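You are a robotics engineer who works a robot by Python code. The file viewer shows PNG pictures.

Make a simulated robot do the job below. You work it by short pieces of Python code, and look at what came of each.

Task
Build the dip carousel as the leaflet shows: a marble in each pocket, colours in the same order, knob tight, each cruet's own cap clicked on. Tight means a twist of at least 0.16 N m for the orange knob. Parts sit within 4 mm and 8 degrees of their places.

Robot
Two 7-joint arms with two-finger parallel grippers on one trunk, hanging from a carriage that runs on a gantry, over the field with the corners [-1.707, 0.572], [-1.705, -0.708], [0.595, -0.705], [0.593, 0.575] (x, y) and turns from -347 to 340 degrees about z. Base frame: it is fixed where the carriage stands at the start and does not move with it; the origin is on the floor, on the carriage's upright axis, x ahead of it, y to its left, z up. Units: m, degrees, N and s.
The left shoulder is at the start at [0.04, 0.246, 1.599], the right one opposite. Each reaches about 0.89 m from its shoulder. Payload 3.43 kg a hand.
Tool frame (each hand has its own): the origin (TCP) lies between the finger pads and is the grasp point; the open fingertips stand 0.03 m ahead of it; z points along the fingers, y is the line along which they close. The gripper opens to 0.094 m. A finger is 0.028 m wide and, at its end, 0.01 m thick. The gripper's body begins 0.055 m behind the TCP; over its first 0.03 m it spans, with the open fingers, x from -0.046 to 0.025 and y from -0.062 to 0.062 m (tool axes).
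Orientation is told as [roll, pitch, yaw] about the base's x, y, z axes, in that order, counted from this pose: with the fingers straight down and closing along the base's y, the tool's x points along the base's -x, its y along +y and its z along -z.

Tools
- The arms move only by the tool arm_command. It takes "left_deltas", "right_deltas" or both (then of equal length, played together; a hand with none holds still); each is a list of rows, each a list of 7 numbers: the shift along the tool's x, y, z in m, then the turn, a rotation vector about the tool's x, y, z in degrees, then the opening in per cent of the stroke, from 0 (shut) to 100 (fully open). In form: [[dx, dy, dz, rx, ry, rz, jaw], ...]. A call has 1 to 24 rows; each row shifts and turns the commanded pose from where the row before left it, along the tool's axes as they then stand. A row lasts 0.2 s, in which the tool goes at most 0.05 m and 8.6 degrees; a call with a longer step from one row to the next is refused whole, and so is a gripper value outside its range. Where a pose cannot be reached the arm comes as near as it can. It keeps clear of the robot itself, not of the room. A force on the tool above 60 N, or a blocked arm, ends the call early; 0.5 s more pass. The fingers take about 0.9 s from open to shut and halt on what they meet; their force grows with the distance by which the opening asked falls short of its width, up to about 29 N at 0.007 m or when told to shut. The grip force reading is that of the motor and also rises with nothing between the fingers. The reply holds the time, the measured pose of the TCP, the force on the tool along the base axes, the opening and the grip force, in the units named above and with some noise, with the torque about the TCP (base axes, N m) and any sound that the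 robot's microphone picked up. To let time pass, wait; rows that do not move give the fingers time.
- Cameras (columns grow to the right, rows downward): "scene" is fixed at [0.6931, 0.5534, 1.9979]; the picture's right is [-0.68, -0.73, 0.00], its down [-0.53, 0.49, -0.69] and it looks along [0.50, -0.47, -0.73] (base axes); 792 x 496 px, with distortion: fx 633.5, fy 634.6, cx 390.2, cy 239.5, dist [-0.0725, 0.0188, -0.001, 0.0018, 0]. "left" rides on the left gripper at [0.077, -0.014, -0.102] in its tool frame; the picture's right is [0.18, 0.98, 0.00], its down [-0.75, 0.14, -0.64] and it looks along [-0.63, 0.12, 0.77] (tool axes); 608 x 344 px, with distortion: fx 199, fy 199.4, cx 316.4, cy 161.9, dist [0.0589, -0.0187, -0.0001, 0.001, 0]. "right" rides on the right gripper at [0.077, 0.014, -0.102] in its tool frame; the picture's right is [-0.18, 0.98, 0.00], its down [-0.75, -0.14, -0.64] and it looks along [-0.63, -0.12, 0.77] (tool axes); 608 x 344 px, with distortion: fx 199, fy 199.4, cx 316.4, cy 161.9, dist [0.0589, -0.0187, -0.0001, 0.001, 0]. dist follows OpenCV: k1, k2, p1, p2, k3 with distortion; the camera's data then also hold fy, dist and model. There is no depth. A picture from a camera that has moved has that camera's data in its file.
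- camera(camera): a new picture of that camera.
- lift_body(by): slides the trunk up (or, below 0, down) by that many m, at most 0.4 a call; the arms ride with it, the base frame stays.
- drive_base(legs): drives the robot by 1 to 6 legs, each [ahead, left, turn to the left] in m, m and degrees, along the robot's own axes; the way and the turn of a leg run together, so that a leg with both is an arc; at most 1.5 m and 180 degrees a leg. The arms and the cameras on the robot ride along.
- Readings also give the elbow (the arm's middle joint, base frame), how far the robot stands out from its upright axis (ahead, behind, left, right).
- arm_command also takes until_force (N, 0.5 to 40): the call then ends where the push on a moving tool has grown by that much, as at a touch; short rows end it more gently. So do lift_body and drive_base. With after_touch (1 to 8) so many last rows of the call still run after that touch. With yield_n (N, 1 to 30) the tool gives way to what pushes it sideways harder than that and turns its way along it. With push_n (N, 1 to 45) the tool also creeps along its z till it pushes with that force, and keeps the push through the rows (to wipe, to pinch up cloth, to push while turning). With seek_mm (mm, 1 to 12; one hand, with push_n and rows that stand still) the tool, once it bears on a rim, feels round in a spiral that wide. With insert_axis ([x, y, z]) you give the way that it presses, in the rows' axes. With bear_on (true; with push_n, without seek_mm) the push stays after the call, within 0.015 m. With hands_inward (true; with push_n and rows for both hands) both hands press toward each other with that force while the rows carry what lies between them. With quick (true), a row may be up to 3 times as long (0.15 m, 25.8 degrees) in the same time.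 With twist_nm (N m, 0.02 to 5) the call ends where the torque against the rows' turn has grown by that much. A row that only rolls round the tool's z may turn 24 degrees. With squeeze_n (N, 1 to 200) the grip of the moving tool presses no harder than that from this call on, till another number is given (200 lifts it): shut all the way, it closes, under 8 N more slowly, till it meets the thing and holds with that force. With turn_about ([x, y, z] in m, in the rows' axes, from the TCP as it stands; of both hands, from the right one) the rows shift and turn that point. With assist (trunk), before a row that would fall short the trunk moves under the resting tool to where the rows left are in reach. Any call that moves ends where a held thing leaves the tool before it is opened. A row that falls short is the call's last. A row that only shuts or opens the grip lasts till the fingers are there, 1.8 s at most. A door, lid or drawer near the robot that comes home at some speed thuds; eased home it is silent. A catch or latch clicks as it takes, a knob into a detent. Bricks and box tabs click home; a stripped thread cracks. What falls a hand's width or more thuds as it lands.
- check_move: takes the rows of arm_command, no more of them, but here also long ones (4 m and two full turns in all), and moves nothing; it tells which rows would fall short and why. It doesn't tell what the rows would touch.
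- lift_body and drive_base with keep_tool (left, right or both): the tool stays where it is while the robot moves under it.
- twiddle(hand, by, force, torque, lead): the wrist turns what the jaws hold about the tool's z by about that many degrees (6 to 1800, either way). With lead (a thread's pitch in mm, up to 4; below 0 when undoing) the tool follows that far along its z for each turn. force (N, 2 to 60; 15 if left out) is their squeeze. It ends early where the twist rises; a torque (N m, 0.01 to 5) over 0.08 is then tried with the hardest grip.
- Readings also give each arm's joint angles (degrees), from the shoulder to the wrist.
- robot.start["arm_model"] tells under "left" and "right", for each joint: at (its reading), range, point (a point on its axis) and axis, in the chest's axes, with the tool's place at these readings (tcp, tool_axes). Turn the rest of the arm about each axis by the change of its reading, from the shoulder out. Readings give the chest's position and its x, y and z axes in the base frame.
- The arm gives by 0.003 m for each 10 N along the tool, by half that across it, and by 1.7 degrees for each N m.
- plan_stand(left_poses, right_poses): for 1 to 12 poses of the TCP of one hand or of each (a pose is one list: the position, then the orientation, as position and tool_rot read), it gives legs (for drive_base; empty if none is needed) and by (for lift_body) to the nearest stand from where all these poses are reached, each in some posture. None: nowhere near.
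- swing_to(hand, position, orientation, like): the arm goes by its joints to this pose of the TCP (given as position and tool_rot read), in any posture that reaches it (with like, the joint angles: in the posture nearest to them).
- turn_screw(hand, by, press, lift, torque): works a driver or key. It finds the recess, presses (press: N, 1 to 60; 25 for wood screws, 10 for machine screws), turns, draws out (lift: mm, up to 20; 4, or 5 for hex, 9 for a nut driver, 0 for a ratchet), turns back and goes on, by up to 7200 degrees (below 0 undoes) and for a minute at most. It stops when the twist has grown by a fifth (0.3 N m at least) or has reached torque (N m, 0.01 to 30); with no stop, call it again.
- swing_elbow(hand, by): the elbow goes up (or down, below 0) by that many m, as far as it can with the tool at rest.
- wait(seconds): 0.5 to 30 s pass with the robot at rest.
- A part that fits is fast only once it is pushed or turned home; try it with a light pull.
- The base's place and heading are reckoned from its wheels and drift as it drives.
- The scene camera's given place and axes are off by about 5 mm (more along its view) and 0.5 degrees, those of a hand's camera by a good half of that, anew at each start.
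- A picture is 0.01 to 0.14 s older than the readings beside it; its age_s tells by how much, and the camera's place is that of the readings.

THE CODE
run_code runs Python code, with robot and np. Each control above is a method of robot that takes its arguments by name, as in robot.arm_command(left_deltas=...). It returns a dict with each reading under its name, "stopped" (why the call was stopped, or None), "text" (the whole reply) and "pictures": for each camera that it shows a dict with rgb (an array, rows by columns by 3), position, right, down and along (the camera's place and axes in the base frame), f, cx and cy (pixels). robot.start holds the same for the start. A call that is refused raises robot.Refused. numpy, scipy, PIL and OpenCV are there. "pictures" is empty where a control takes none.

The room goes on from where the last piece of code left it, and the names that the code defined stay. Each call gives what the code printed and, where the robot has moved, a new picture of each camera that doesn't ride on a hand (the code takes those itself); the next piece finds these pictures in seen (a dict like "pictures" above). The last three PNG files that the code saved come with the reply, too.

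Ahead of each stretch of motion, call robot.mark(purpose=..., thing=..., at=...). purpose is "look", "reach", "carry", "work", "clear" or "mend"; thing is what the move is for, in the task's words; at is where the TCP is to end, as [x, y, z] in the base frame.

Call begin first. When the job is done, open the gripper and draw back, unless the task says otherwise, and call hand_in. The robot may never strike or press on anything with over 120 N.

Request:
begin()

```text
The code runs in /workdir/runs/start0.
t: 0.0
left_position: [0.4788, 0.1341, 1.0813]
left_tool_rot: [0.0, 0.0, 0.1]
left_force: [0.0, -0.4, 0.3]
left_torque: [-0.01, 0.0, 0.01]
left_gripper_width: 0.0937
left_finger_force: 0.2
left_joint angles: [9.7, -2.6, -13.7, 85.0, -1.7, -95.1, 15.6]
left_elbow: [0.128, 0.2237, 1.27]
right_position: [0.4497, -0.2141, 1.1077]
right_tool_rot: [0.0, 0.0, 0.0]
right_force: [0.3, 0.6, -0.8]
right_torque: [0.04, 0.01, 0.0]
right_gripper_width: 0.094
right_finger_force: 0.1
right_joint angles: [3.3, 0.3, -5.4, 97.1, 3.2, -100.4, 2.3]
right_elbow: [0.0908, -0.2459, 1.2624]
trunk travel left (down, up): [-0.752, 0.029]
robot x, y, heading: [0.0003, 0.002, -0.1]
stands out: [0.526, 0.094, 0.306, 0.304]
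chest position: [0.0001, 0.0003, 1.5984]
chest axes: [[1.0, 0.0, 0.0], [0.0, 1.0, 0.0], [0.0, 0.0, 1.0]]
at 0 s; pictures: scene
```

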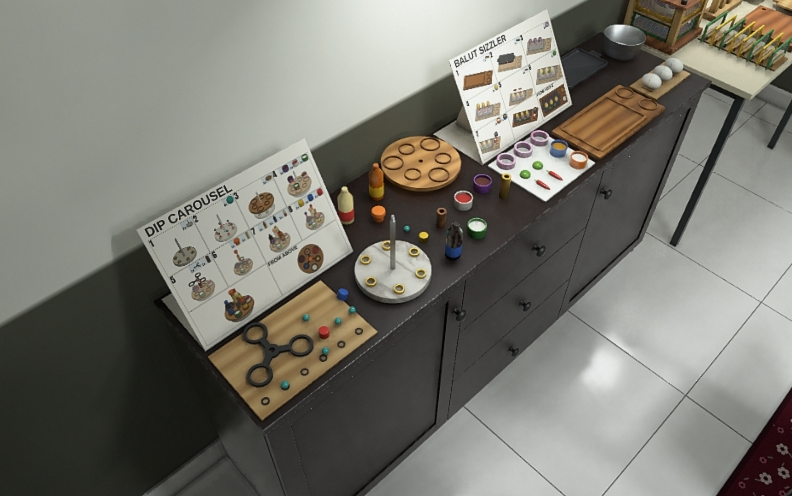

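```python
import numpy as np, cv2
from PIL import Image
print(robot.start.keys())
for k,v in robot.start.items():
    if k not in('pictures','text'): print(k,v)
p=robot.start['pictures']['scene']
print({k:v for k,v in p.items() if k!='rgb'})
im=Image.fromarray(p['rgb'])
im.crop((130,130,370,360)).resize((1440,1380),Image.LANCZOS).save('a.png')
im.crop((310,120,540,320)).resize((1380,1200),Image.LANCZOS).save('b.png')
l=robot.camera(camera='left')['pictures']['left']; r=robot.camera(camera='right')['pictures']['right']
Image.fromarray(np.vstack([l['rgb'],r['rgb']])).resize((1216,1376),Image.LANCZOS).save('c.png')
print({k:v for k,v in l.items() if k!='rgb'})
```

```text
dict_keys(['stopped', 'text', 't', 'left_position', 'left_tool_rot', 'left_force', 'left_torque', 'left_gripper_width', 'left_finger_force', 'left_joint angles', 'left_elbow', 'right_position', 'right_tool_rot', 'right_force', 'right_torque', 'right_gripper_width', 'right_finger_force', 'right_joint angles', 'right_elbow', 'trunk travel left (down, up)', 'robot x, y, heading', 'stands out', 'chest position', 'chest axes', 'pictures', 'arm_model'])
stopped None
t 0.0
left_position [0.4788, 0.1341, 1.0813]
left_tool_rot [0.0, 0.0, 0.1]
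left_force [0.0, -0.4, 0.3]
left_torque [-0.01, 0.0, 0.01]
left_gripper_width 0.0937
left_finger_force 0.2
left_joint angles [9.7, -2.6, -13.7, 85.0, -1.7, -95.1, 15.6]
left_elbow [0.128, 0.2237, 1.27]
right_position [0.4497, -0.2141, 1.1077]
right_tool_rot [0.0, 0.0, 0.0]
right_force [0.3, 0.6, -0.8]
right_torque [0.04, 0.01, 0.0]
right_gripper_width 0.094
right_finger_force 0.1
right_joint angles [3.3, 0.3, -5.4, 97.1, 3.2, -100.4, 2.3]
right_elbow [0.0908, -0.2459, 1.2624]
trunk travel left (down, up) [-0.752, 0.029]
robot x, y, heading [0.0003, 0.002, -0.1]
stands out [0.526, 0.094, 0.306, 0.304]
chest position [0.0001, 0.0003, 1.5984]
chest axes [[1.0, 0.0, 0.0], [0.0, 1.0, 0.0], [0.0, 0.0, 1.0]]
arm_model {'left': {'at': [9.73, -2.55, -13.68, 85.02, -1.71, -95.09, 15.61], 'range': [[-66.0, 170.0], [-23.0, 147.0], [-147.0, 147.0], [2.0, 144.0], [-84.0, 84.0], [-115.0, 115.0], [-172.0, 172.0]], 'point': [[0.04, 0.1732, 0.0], [0.04, 0.2462, 0.0], [0.0572, 0.2417, -0.1001], [0.1271, 0.2237, -0.3281], [0.4035, 0.1553, -0.3342], [0.4784, 0.1343, -0.3273], [0.4784, 0.1343, -0.3823]], 'axis': [[0.0, -1.0, 0.0], [0.9856, 0.0, 0.169], [-0.1689, 0.0445, 0.9846], [-0.2404, -0.9707, 0.0027], [-0.0853, 0.0239, 0.9961], [-0.2691, -0.9631, 0.0], [0.0001, 0.0, 1.0]], 'slides': [False, False, False, False, False, False, False], 'tcp': [0.4784, 0.1343, -0.5173], 'tool_axes': [[-1.0, 0.0001, 0.0001], [0.0001, 1.0, 0.0], [-0.0001, 0.0, -1.0]]}, 'right': {'at': [3.32, 0.26, -5.43, 97.11, 3.16, -100.4, 2.3], 'range': [[-66.0, 170.0], [-23.0, 147.0], [-147.0, 147.0], [2.0, 144.0], [-84.0, 84.0], [-115.0, 115.0], [-172.0, 172.0]], 'point': [[0.04, -0.1732, 0.0], [0.04, -0.2462, 0.0], [0.0459, -0.2466, -0.1014], [0.0907, -0.2448, -0.3364], [0.3734, -0.2178, -0.3161], [0.4503, -0.2147, -0.302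], [0.4503, -0.2147, -0.357]], 'axis': [[0.0, -1.0, 0.0], [-0.9983, 0.0, -0.0579], [0.0579, -0.0045, -0.9983], [0.0942, -0.9955, 0.01], [0.1804, 0.0072, -0.9836], [0.04, -0.9992, 0.0], [0.0001, 0.0, -1.0]], 'slides': [False, False, False, False, False, False, False], 'tcp': [0.4503, -0.2147, -0.492], 'tool_axes': [[-1.0, 0.0001, -0.0001], [0.0001, 1.0, 0.0], [0.0001, 0.0, -1.0]]}}
{'position': array([0.6931, 0.5534, 1.9979]), 'right': array([-0.6814, -0.7319,  0.    ]), 'down': array([-0.5317,  0.495 , -0.6872]), 'along': array([ 0.503 , -0.4682, -0.7265]), 'f': 633.5, 'cx': 390.2, 'cy': 239.5, 'fy': 634.6, 'dist': array([-0.0725,  0.0188, -0.001 ,  0.0018,  0.    ]), 'model': 'radial', 'age_s': 0.089}
{'position': array([0.4018, 0.1214, 1.1816]), 'right': array([-1.816e-01,  9.833e-01, -1.000e-04]), 'down': array([0.7547, 0.1394, 0.6412]), 'along': array([ 0.6305,  0.1164, -0.7674]), 'f': 199.0, 'cx': 316.4, 'cy': 161.9, 'fy': 199.4, 'dist': array([ 0.0589, -0.0187, -0.0001,  0.001 ,  0.    ]), 'model': 'radial', 'age_s': 0.016}
at 0 s; pictures: a.png, b.png, c.png
```

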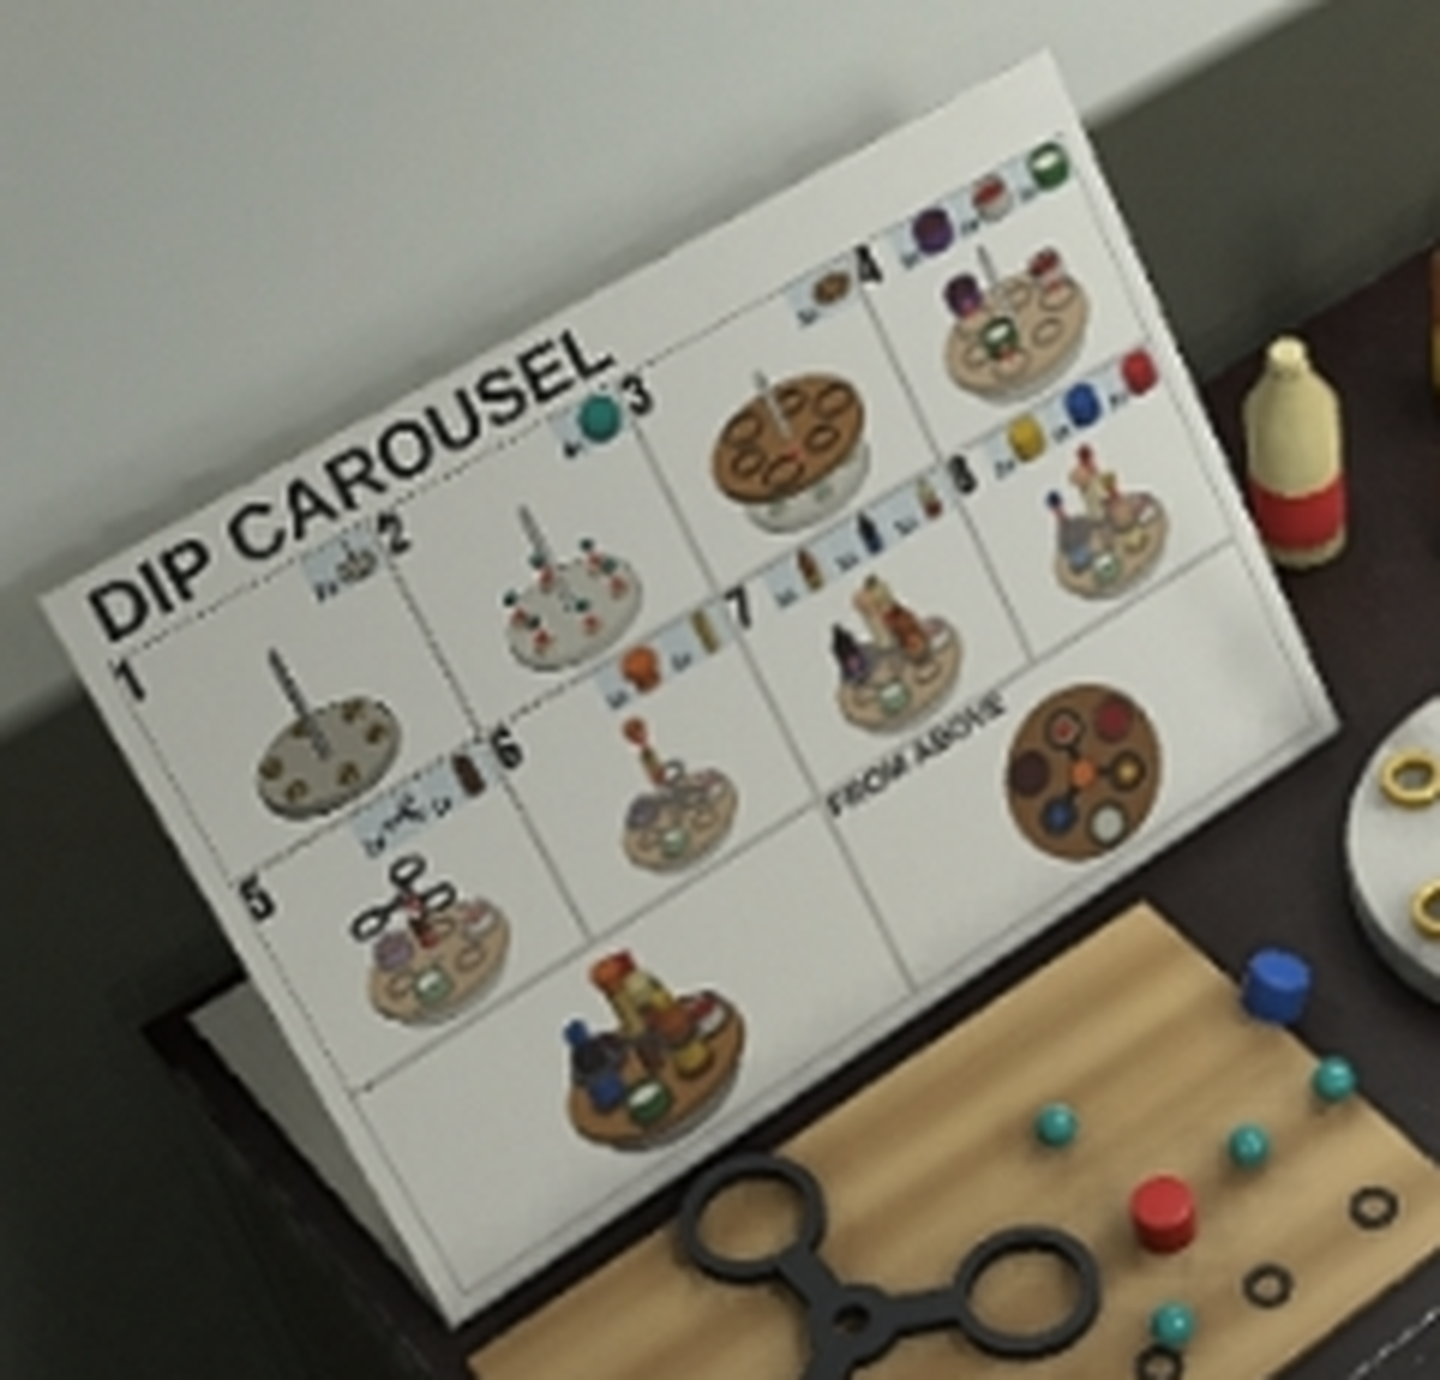

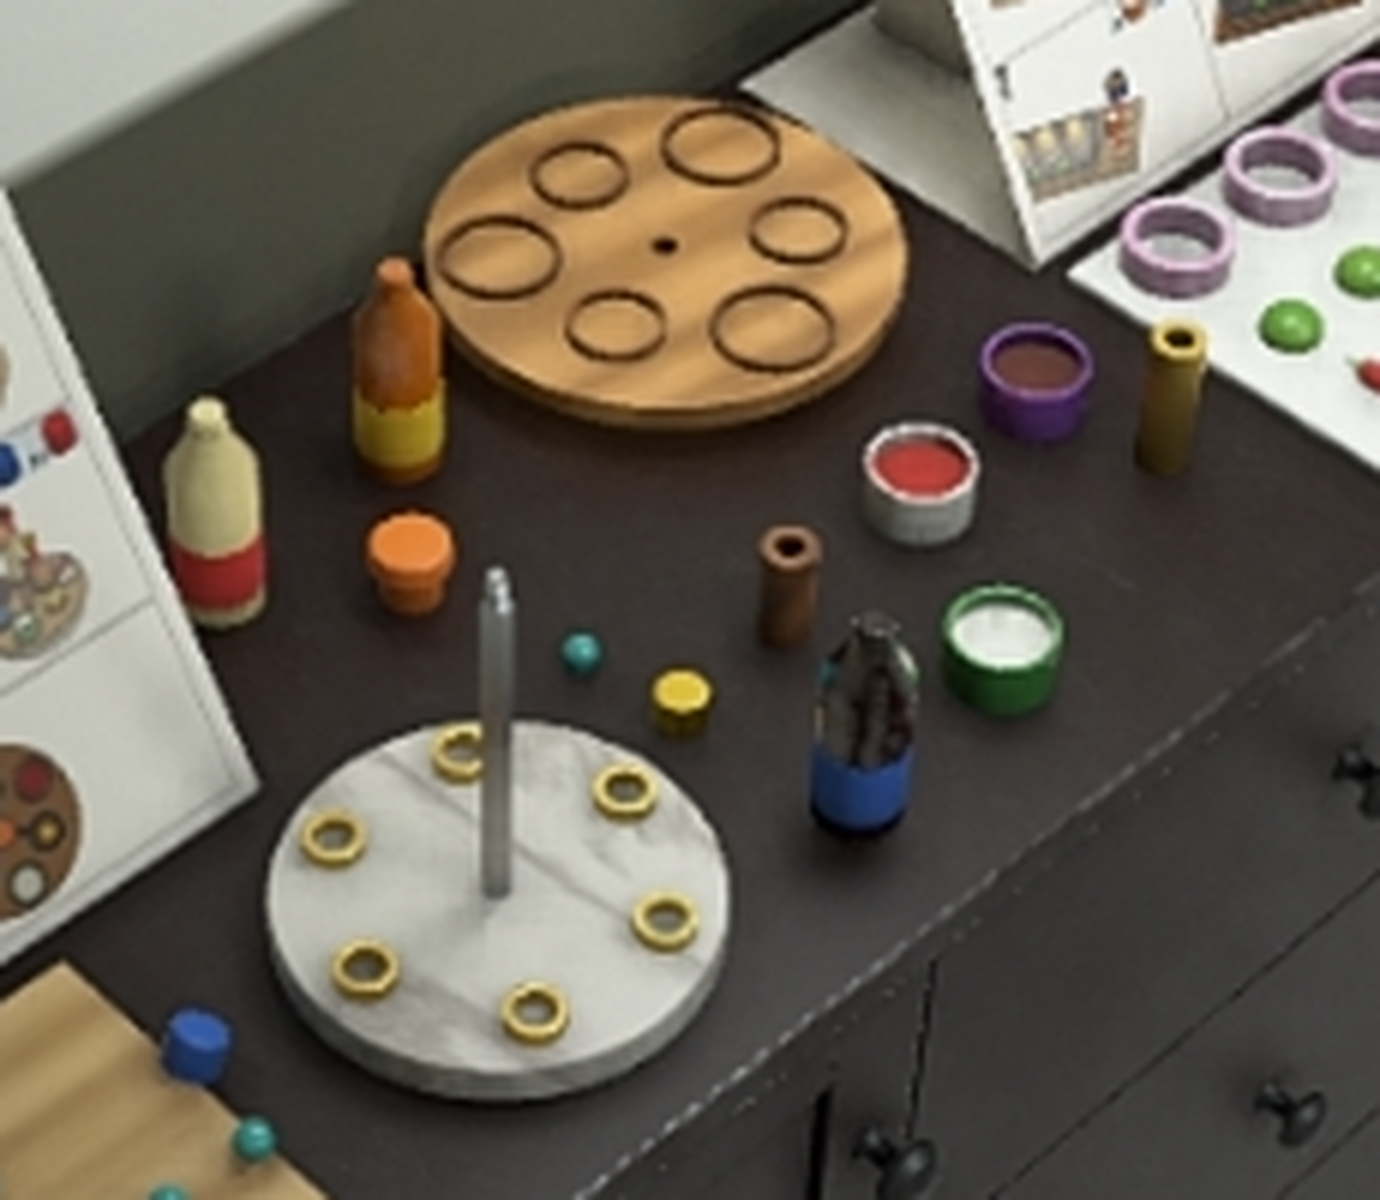

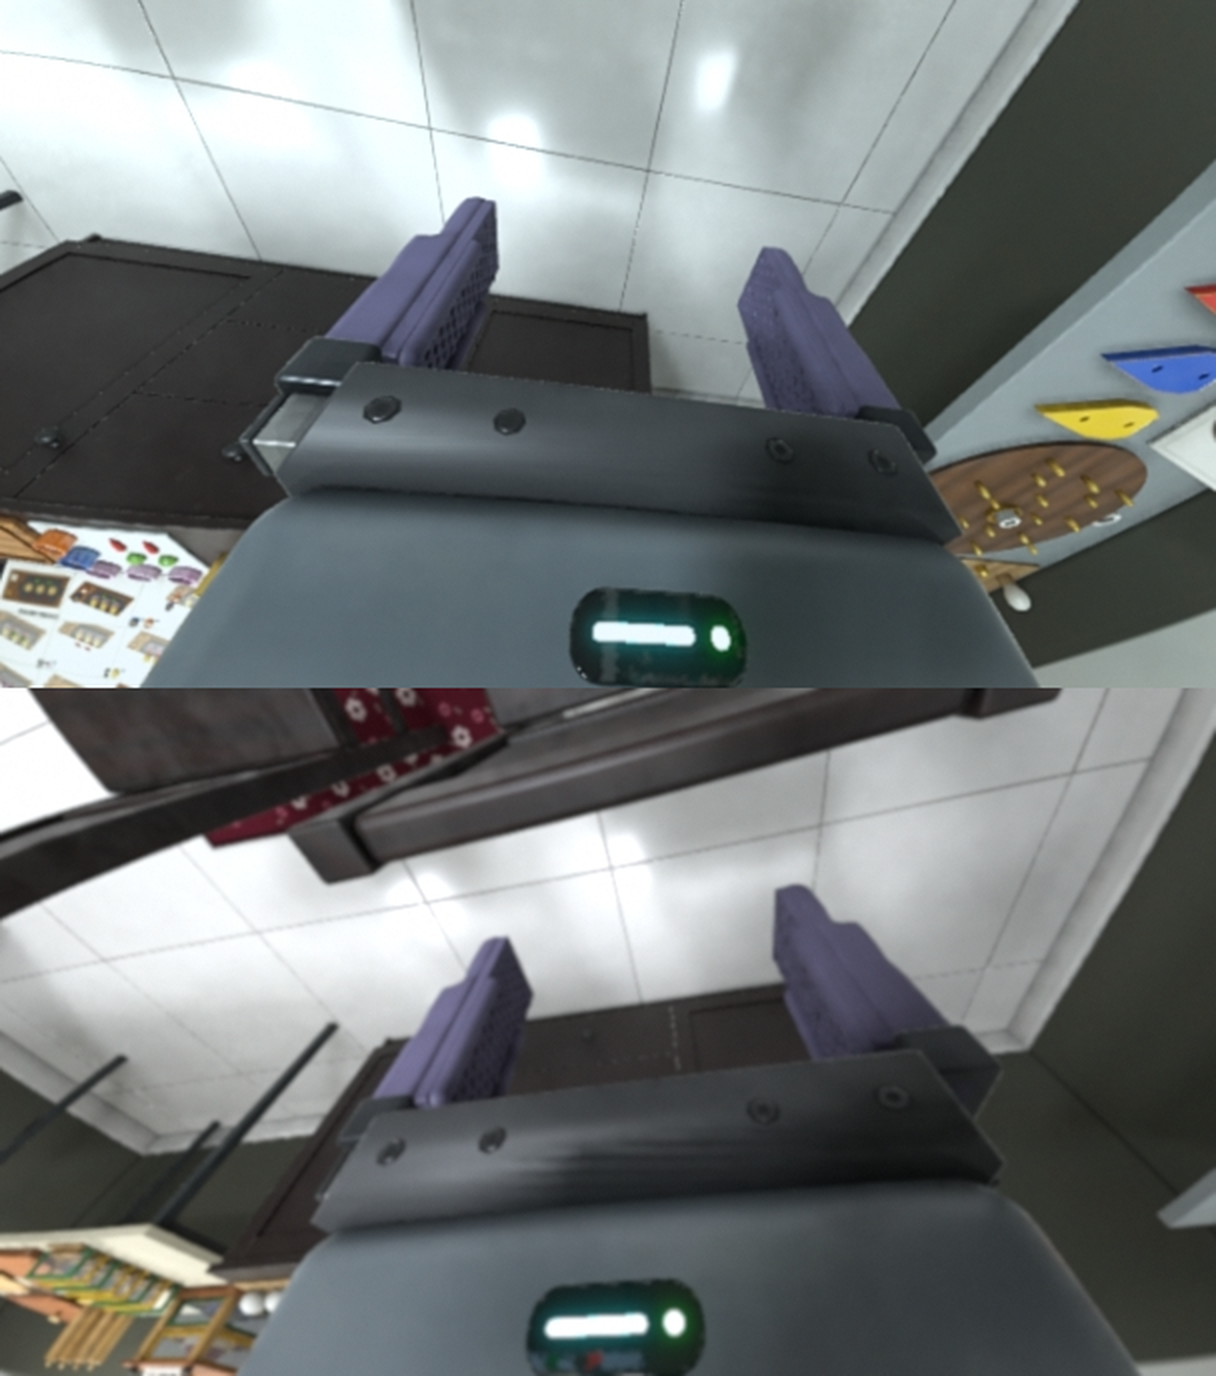

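```python
from scipy.spatial.transform import Rotation as Rot
from scipy.optimize import least_squares
def K_of(p): return np.array([[p['f'],0,p['cx']],[0,p['fy'],p['cy']],[0,0,1.]])
def Rc(p):
    M=np.array([p['right'],p['down'],p['along']],float); U,S,Vt=np.linalg.svd(M); return U@Vt
def ray(p,u,v):
    xy=cv2.undistortPointsIter(np.array([[[u,v]]],float),K_of(p),np.array(p['dist'],float),None,None,(cv2.TERM_CRITERIA_COUNT|cv2.TERM_CRITERIA_EPS,50,1e-9))[0,0]
    d=Rc(p).T@np.array([xy[0],xy[1],1.]); return d/np.linalg.norm(d)
def atz(p,u,v,z):
    d=ray(p,u,v); o=np.array(p['position']); return o+d*(z-o[2])/d[2]
def proj(p,P):
    P=np.atleast_2d(np.array(P,float)); X=(P-np.array(p['position']))@Rc(p).T
    uv,_=cv2.projectPoints(X,np.zeros(3),np.zeros(3),K_of(p),np.array(p['dist'],float)); return uv[:,0,:]
def tri(obs):
    A=np.zeros((3,3));b=np.zeros(3)
    for p,u,v in obs:
        d=ray(p,u,v);M=np.eye(3)-np.outer(d,d);A+=M;b+=M@np.array(p['position'])
    X=np.linalg.solve(A,b); return X,[np.round(proj(p,X)[0]-[u,v],1) for p,u,v in obs]
def snap(cam,n=1):
    ps=[robot.camera(camera=cam)['pictures'][cam] for i in range(n)]
    p=dict(ps[-1]); p['rgb']=np.clip(np.mean([q['rgb'].astype(float) for q in ps],0),0,255).round().astype(np.uint8)
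    p['position']=np.mean([q['position'] for q in ps],0)
    for k in('right','down','along'): p[k]=np.mean([q[k] for q in ps],0)
    return p
def crop(p,box,s,name,grid=10,gamma=1.0,marks=None):
    x0,y0,x1,y1=box
    a=p['rgb'] if isinstance(p,dict) else p
    if gamma!=1: a=(255*(a/255.)**gamma).astype(np.uint8)
    M=np.array([[s,0,-x0*s],[0,s,-y0*s]],float)
    b=cv2.warpAffine(a,M,(int((x1-x0)*s),int((y1-y0)*s)),flags=cv2.INTER_CUBIC)
    b=np.ascontiguousarray(b)
    if grid:
        for x in range(int(np.ceil(x0/grid))*grid,int(x1),grid):
            X=int((x-x0)*s); cv2.line(b,(X,0),(X,8),(255,255,0),1); cv2.putText(b,str(x),(X-12,20),0,0.4,(255,255,0),1)
        for y in range(int(np.ceil(y0/grid))*grid,int(y1),grid):
            Y=int((y-y0)*s); cv2.line(b,(0,Y),(8,Y),(255,255,0),1); cv2.putText(b,str(y),(10,Y+4),0,0.4,(255,255,0),1)
    if marks is not None:
        for u,v in marks:
            if np.isfinite(u) and abs(u)<1e4 and abs(v)<1e4: cv2.circle(b,(int(round((u-x0)*s)),int(round((v-y0)*s))),1,(255,0,255),-1)
    if name: Image.fromarray(b).save(name)
    return b
S0=snap('scene',12)
L0=snap('left',4);R0=snap('right',4)
crop(S0,(150,250,400,440),6,'a.png',gamma=0.8)
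crop(S0,(320,120,530,310),7,'b.png',gamma=0.8)
crop(S0,(0,0,792,496),2,'c.png',grid=50,gamma=0.6)
```

```text
at 0 s; pictures: a.png, b.png, c.png
```

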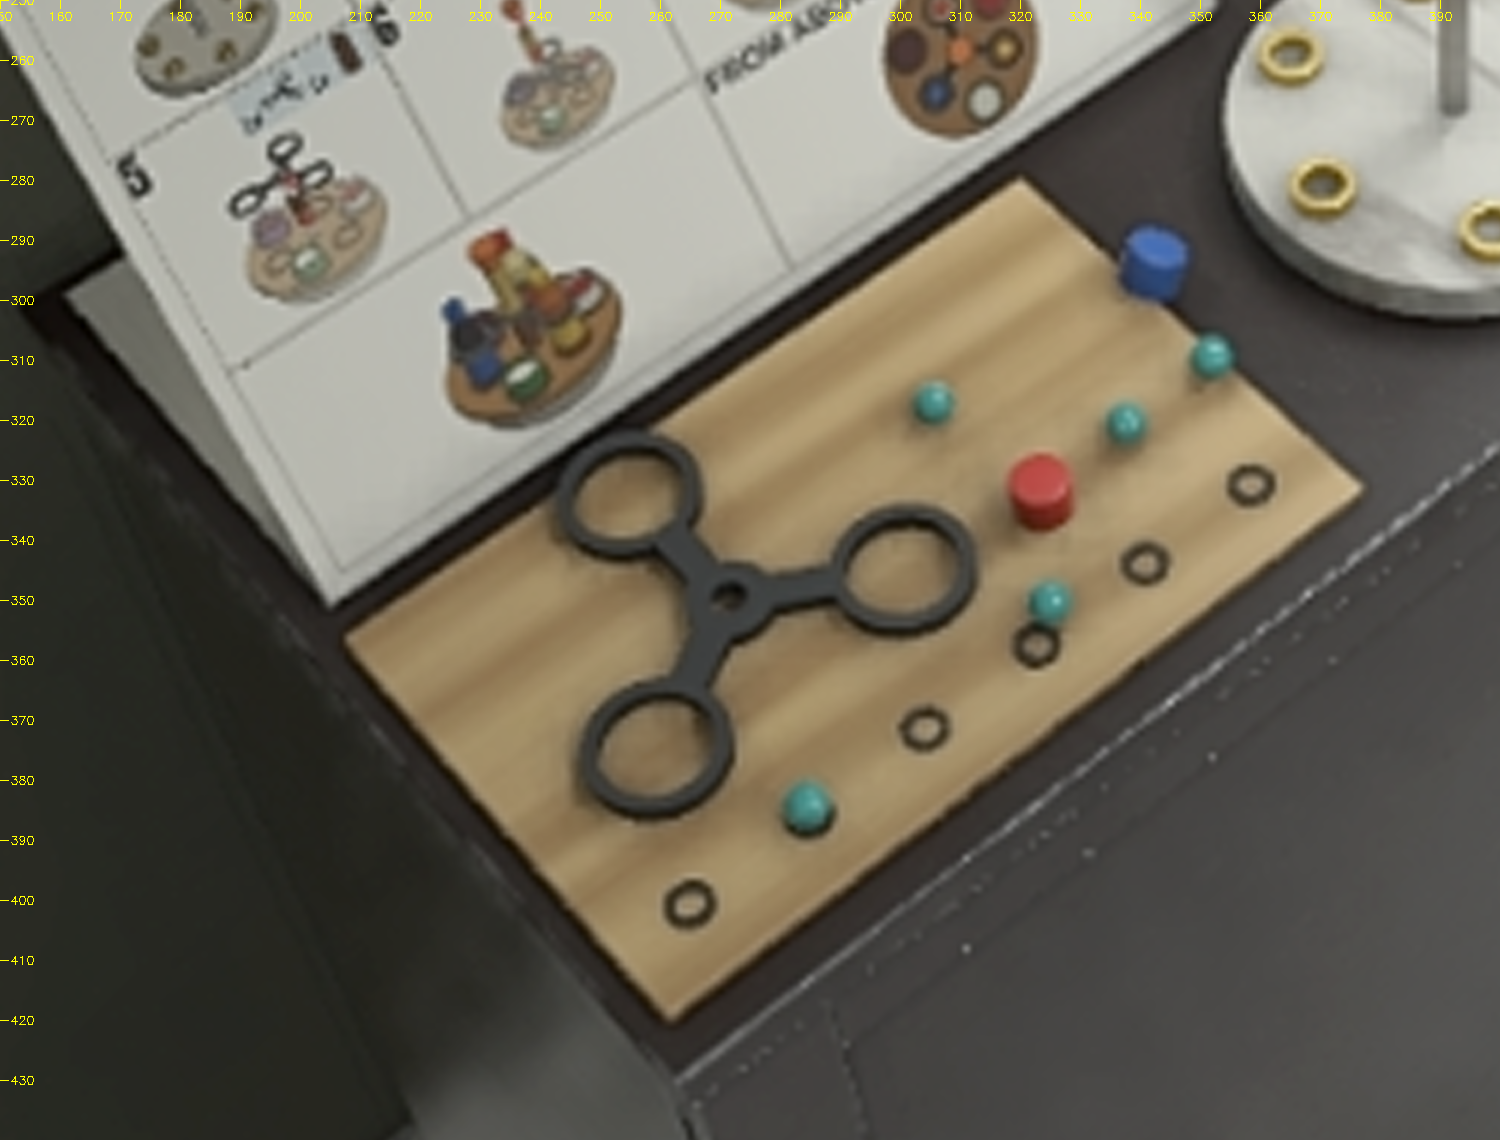

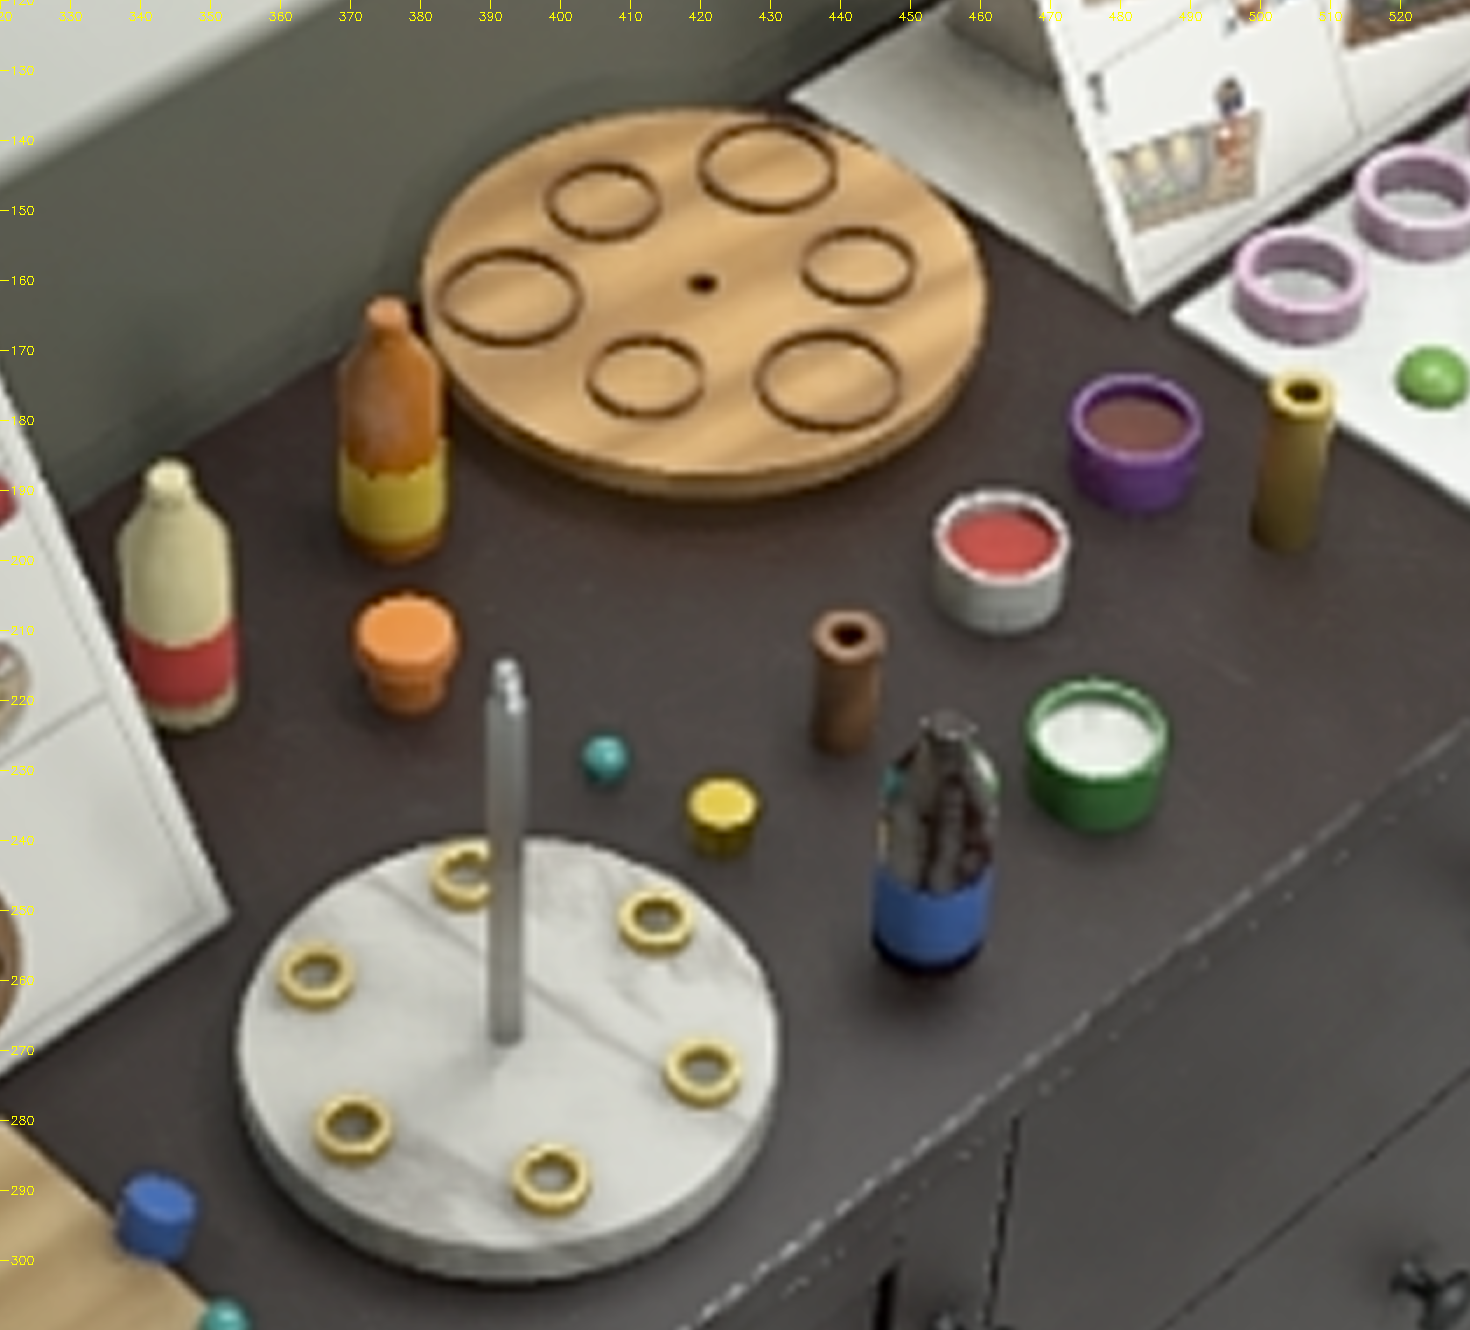

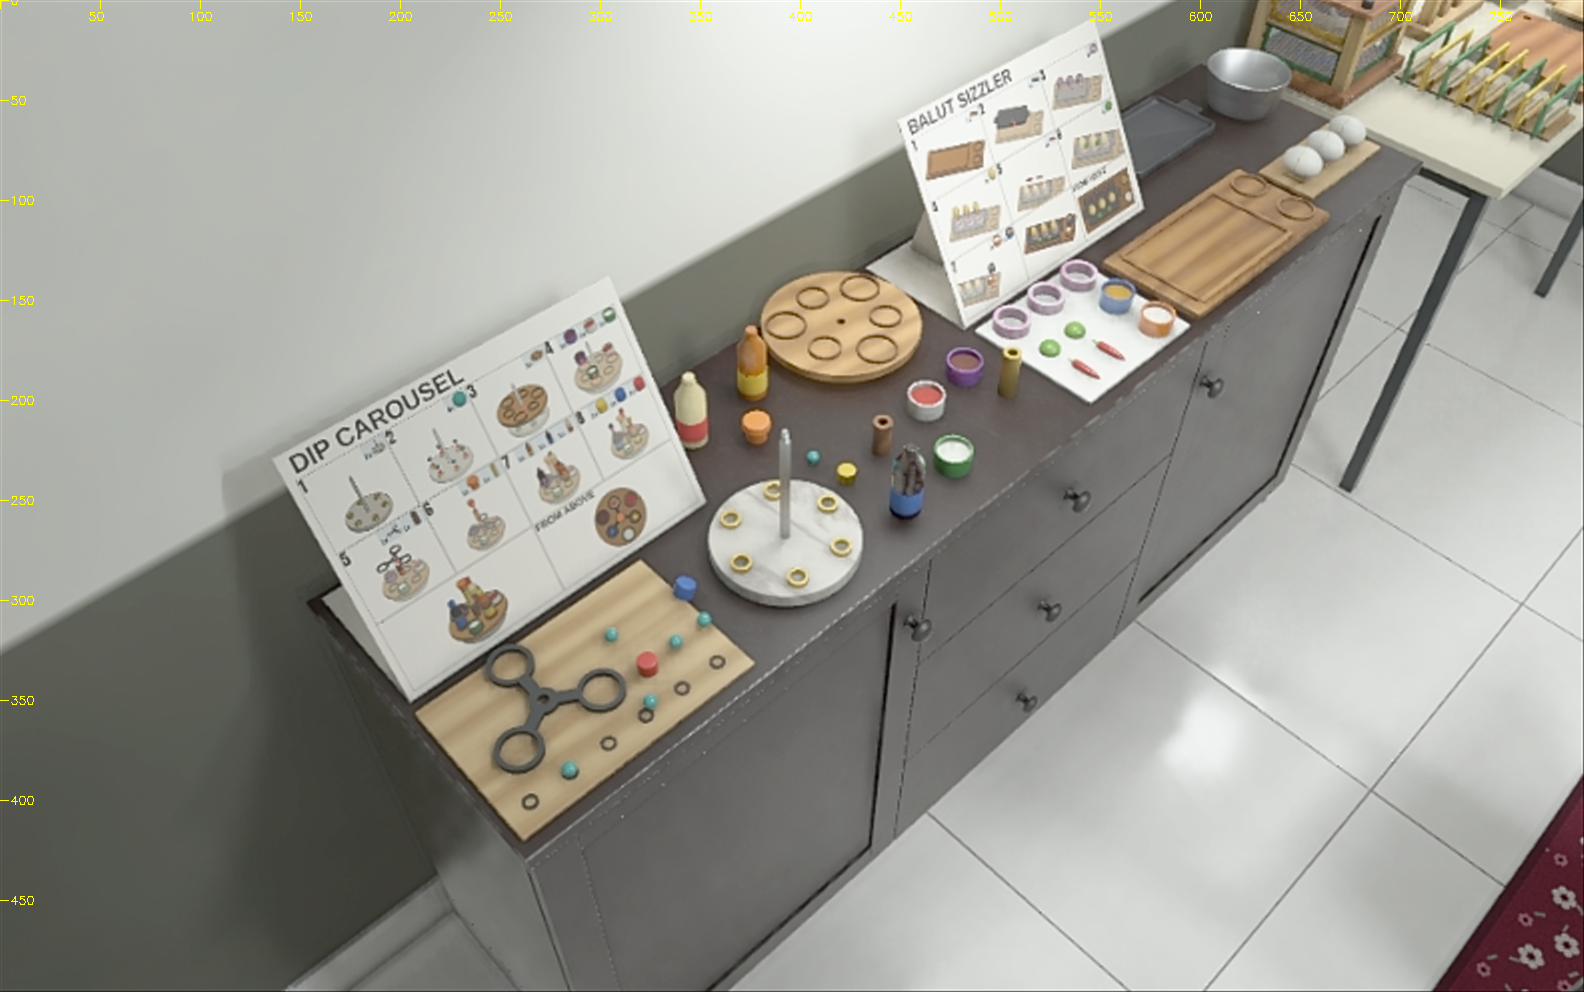

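```python
for uv in [(450,418),(640,245),(560,316)]: print(uv,atz(S0,*uv,0))
for z in(0.85,0.9,0.95,1.0):
    print(z,[np.round(atz(S0,*uv,z),3) for uv in[(262,430),(711,82),(154,302),(392,268)]])
crop(L0,(0,230,140,344),9,'a.png',gamma=0.8)
crop(S0,(470,110,630,220),8,'b.png',gamma=0.8)
crop(S0,(130,135,360,355),6.5,'c.png',gamma=1.2)
```

```text
(450, 418) [ 1.31724998 -0.30869628  0.        ]
(640, 245) [ 1.31257948e+00 -1.50561084e+00 -2.22044605e-16]
(560, 316) [ 1.32209276 -0.93997078  0.        ]
0.85 [array([1.284, 0.347, 0.85 ]), array([ 1.287, -1.463,  0.85 ]), array([1.714, 0.348, 0.85 ]), array([ 1.416, -0.126,  0.85 ])]
0.9 [array([1.258, 0.356, 0.9  ]), array([ 1.261, -1.375,  0.9  ]), array([1.67 , 0.357, 0.9  ]), array([ 1.385, -0.096,  0.9  ])]
0.95 [array([1.232, 0.365, 0.95 ]), array([ 1.235, -1.287,  0.95 ]), array([1.625, 0.366, 0.95 ]), array([ 1.353, -0.067,  0.95 ])]
1.0 [array([1.207, 0.374, 1.   ]), array([ 1.209, -1.199,  1.   ]), array([1.581, 0.375, 1.   ]), array([ 1.322, -0.037,  1.   ])]
at 0 s; pictures: a.png, b.png, c.png
```

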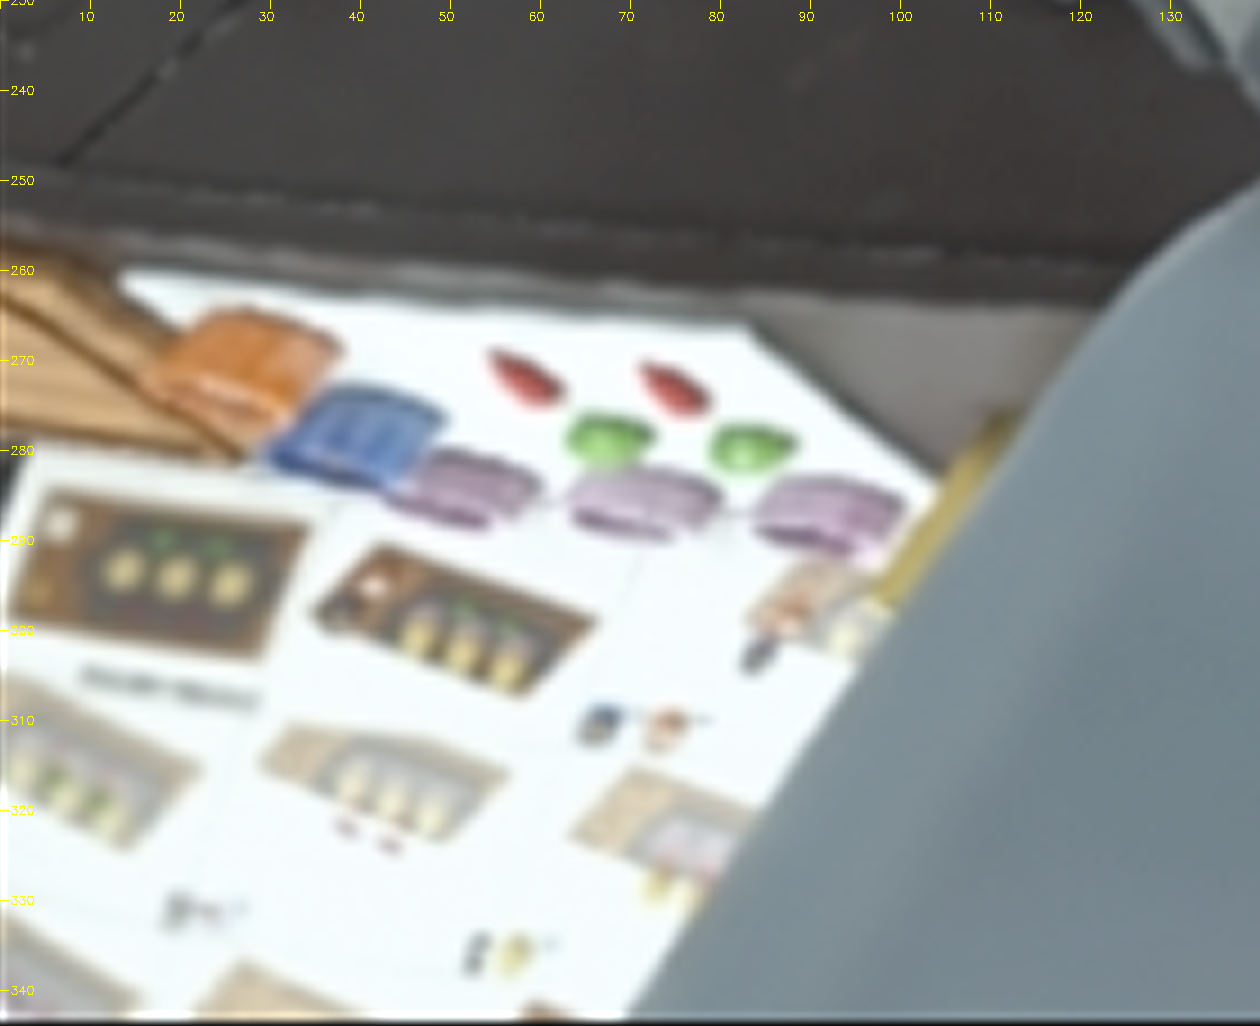

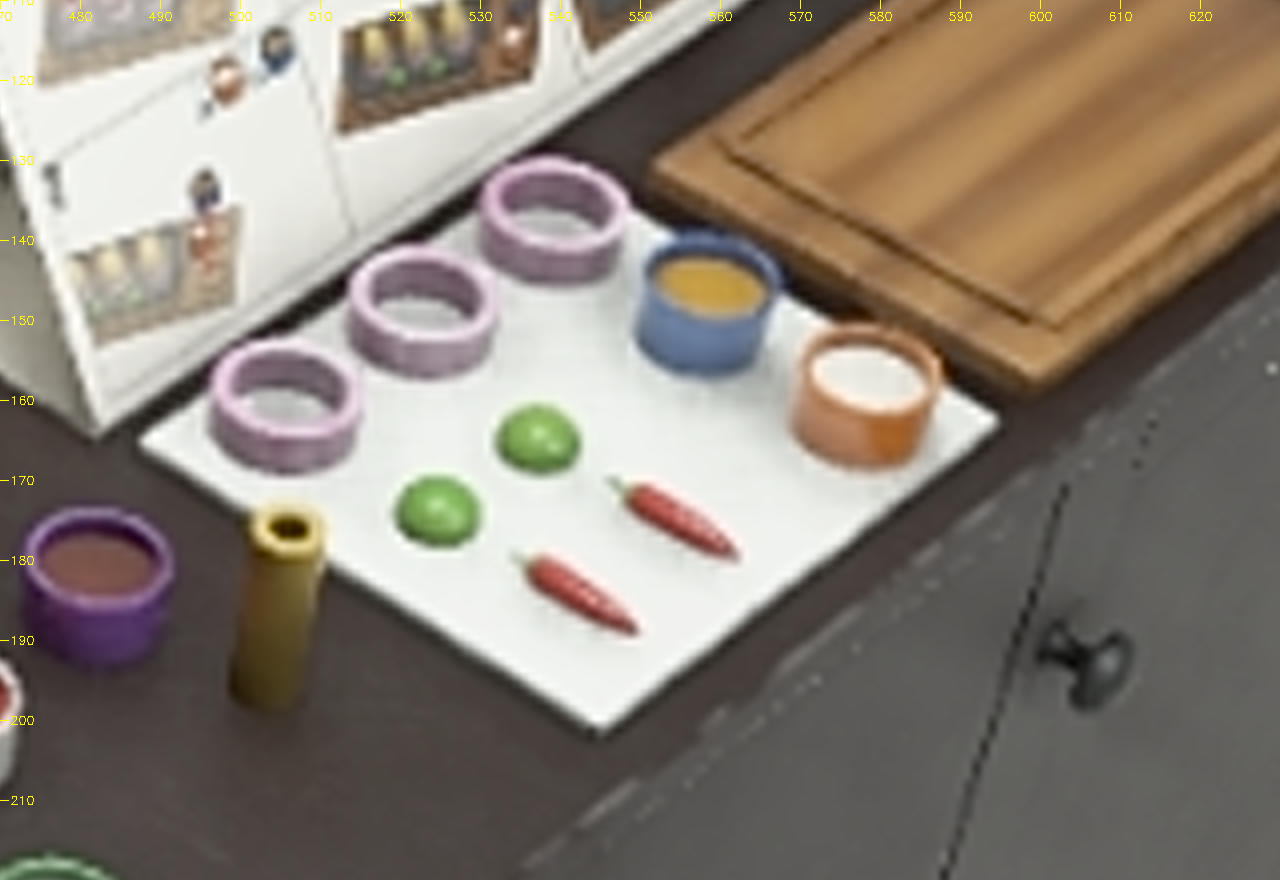

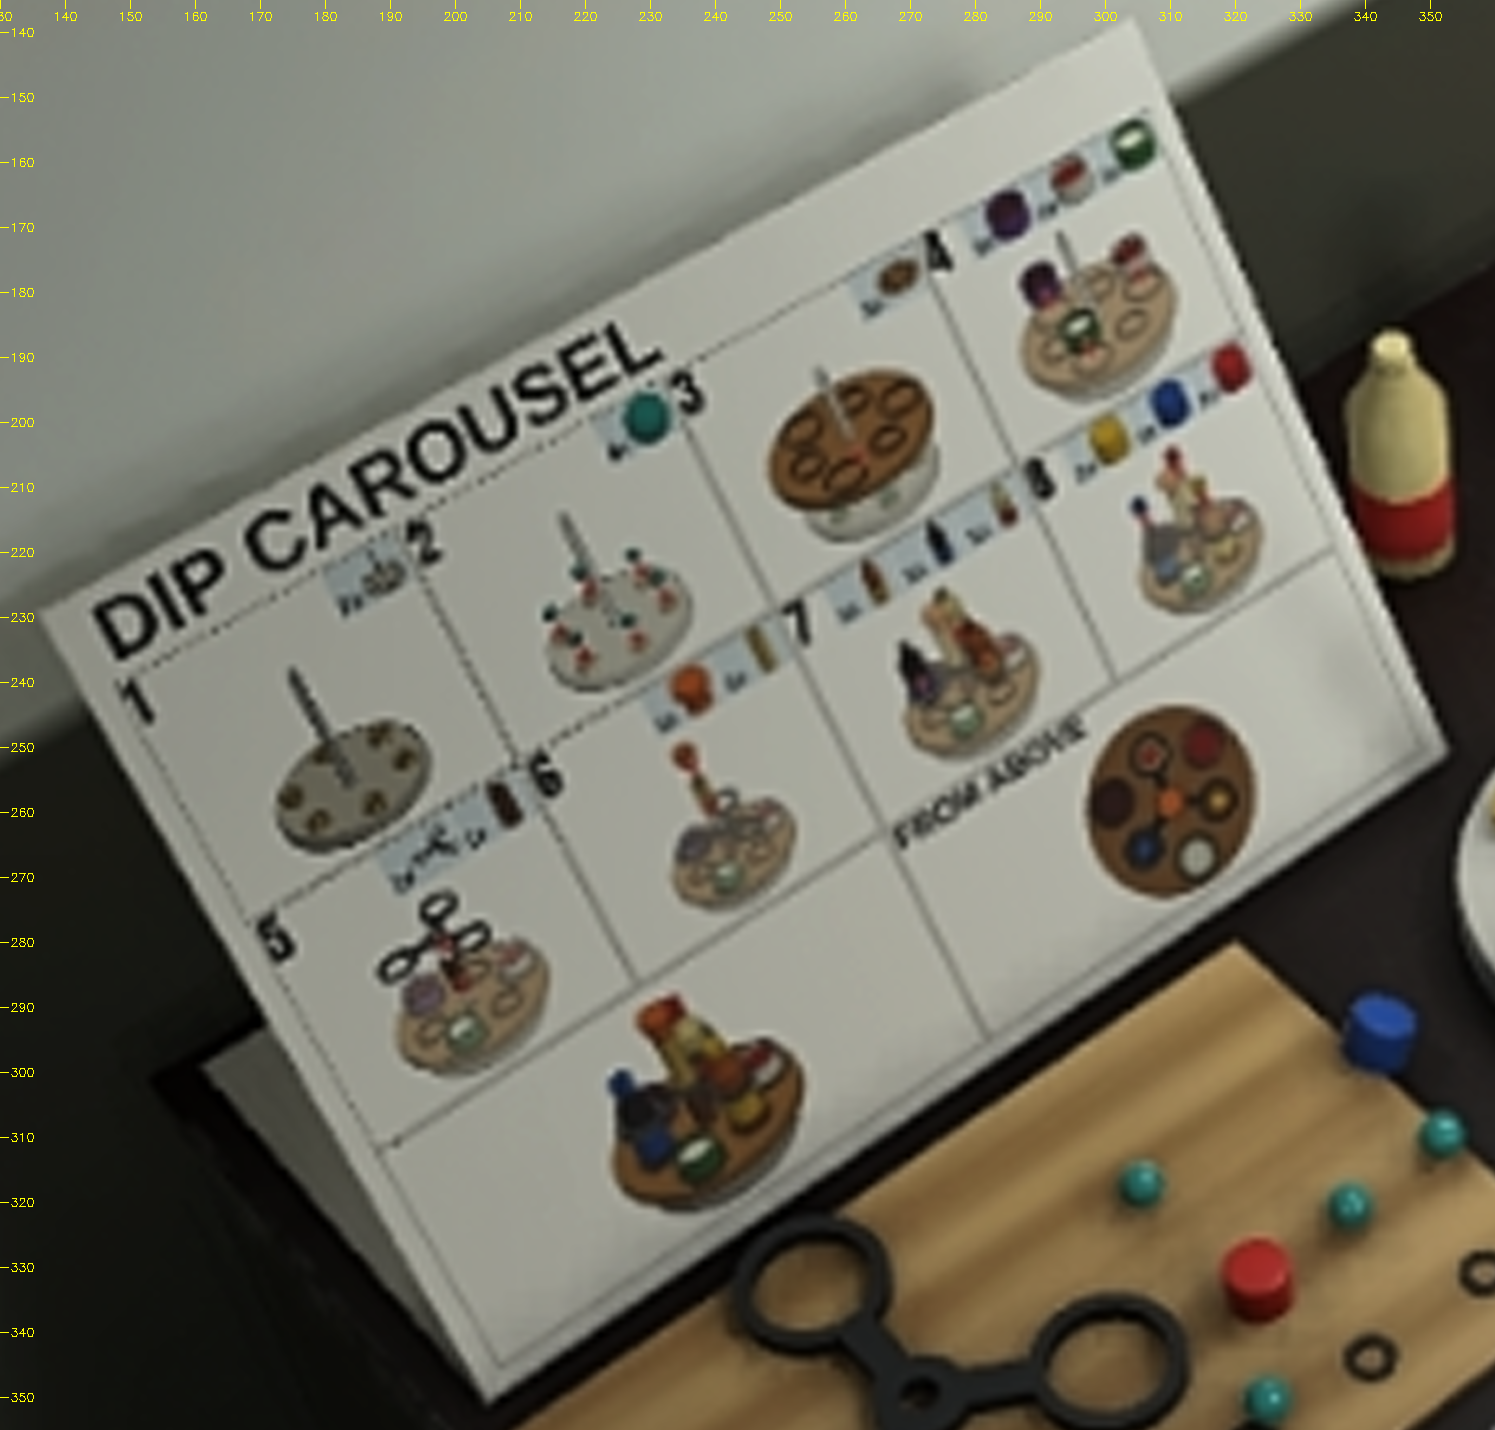

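```python
for s,l in [((545,201.5),(83.2,266)),((595,162.7),(12.5,260.3)),((524.7,174),(83.5,279.7)),((537.3,164.8),(67.5,278.8))]:
    print(tri([(S0,*s),(L0,*l)]))
# rectify leaflet
def rectify(p,corners,W,H):
    und=cv2.undistortPoints(np.array(corners,float).reshape(-1,1,2),K_of(p),np.array(p['dist'],float))[:,0]
    Hm=cv2.getPerspectiveTransform(np.float32([[0,0],[W,0],[W,H],[0,H]]),np.float32(und))
    g=np.stack(np.meshgrid(np.arange(W),np.arange(H)),-1).reshape(-1,1,2).astype(np.float64)
    n=cv2.perspectiveTransform(g,Hm.astype(float))[:,0]
    uv,_=cv2.projectPoints(np.c_[n,np.ones(len(n))],np.zeros(3),np.zeros(3),K_of(p),np.array(p['dist'],float))
    uv=uv.reshape(H,W,2).astype(np.float32)
    return cv2.remap(p['rgb'],uv[...,0],uv[...,1],cv2.INTER_LANCZOS4)
a=rectify(S0,[(136,229),(304,138),(353,250.5),(205,351.5)],1600,1250)
a=np.clip(a.astype(float)*1.35,0,255).astype(np.uint8)
Image.fromarray(a).save('a.png')
```

```text
(array([ 1.31015666, -0.57381938,  0.84945557]), [array([-2. ,  1.3]), array([-2.6,  0.6])])
(array([ 1.31069849, -0.80523115,  0.85257779]), [array([-1.8,  1. ]), array([-2.4,  0.3])])
(array([ 1.40964807, -0.61038269,  0.8609667 ]), [array([-1.8,  1.2]), array([-2.3,  0.6])])
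(array([ 1.40998572, -0.66590474,  0.86182644]), [array([-1.9,  1.2]), array([-2.4,  0.6])])
at 0 s; pictures: a.png
```

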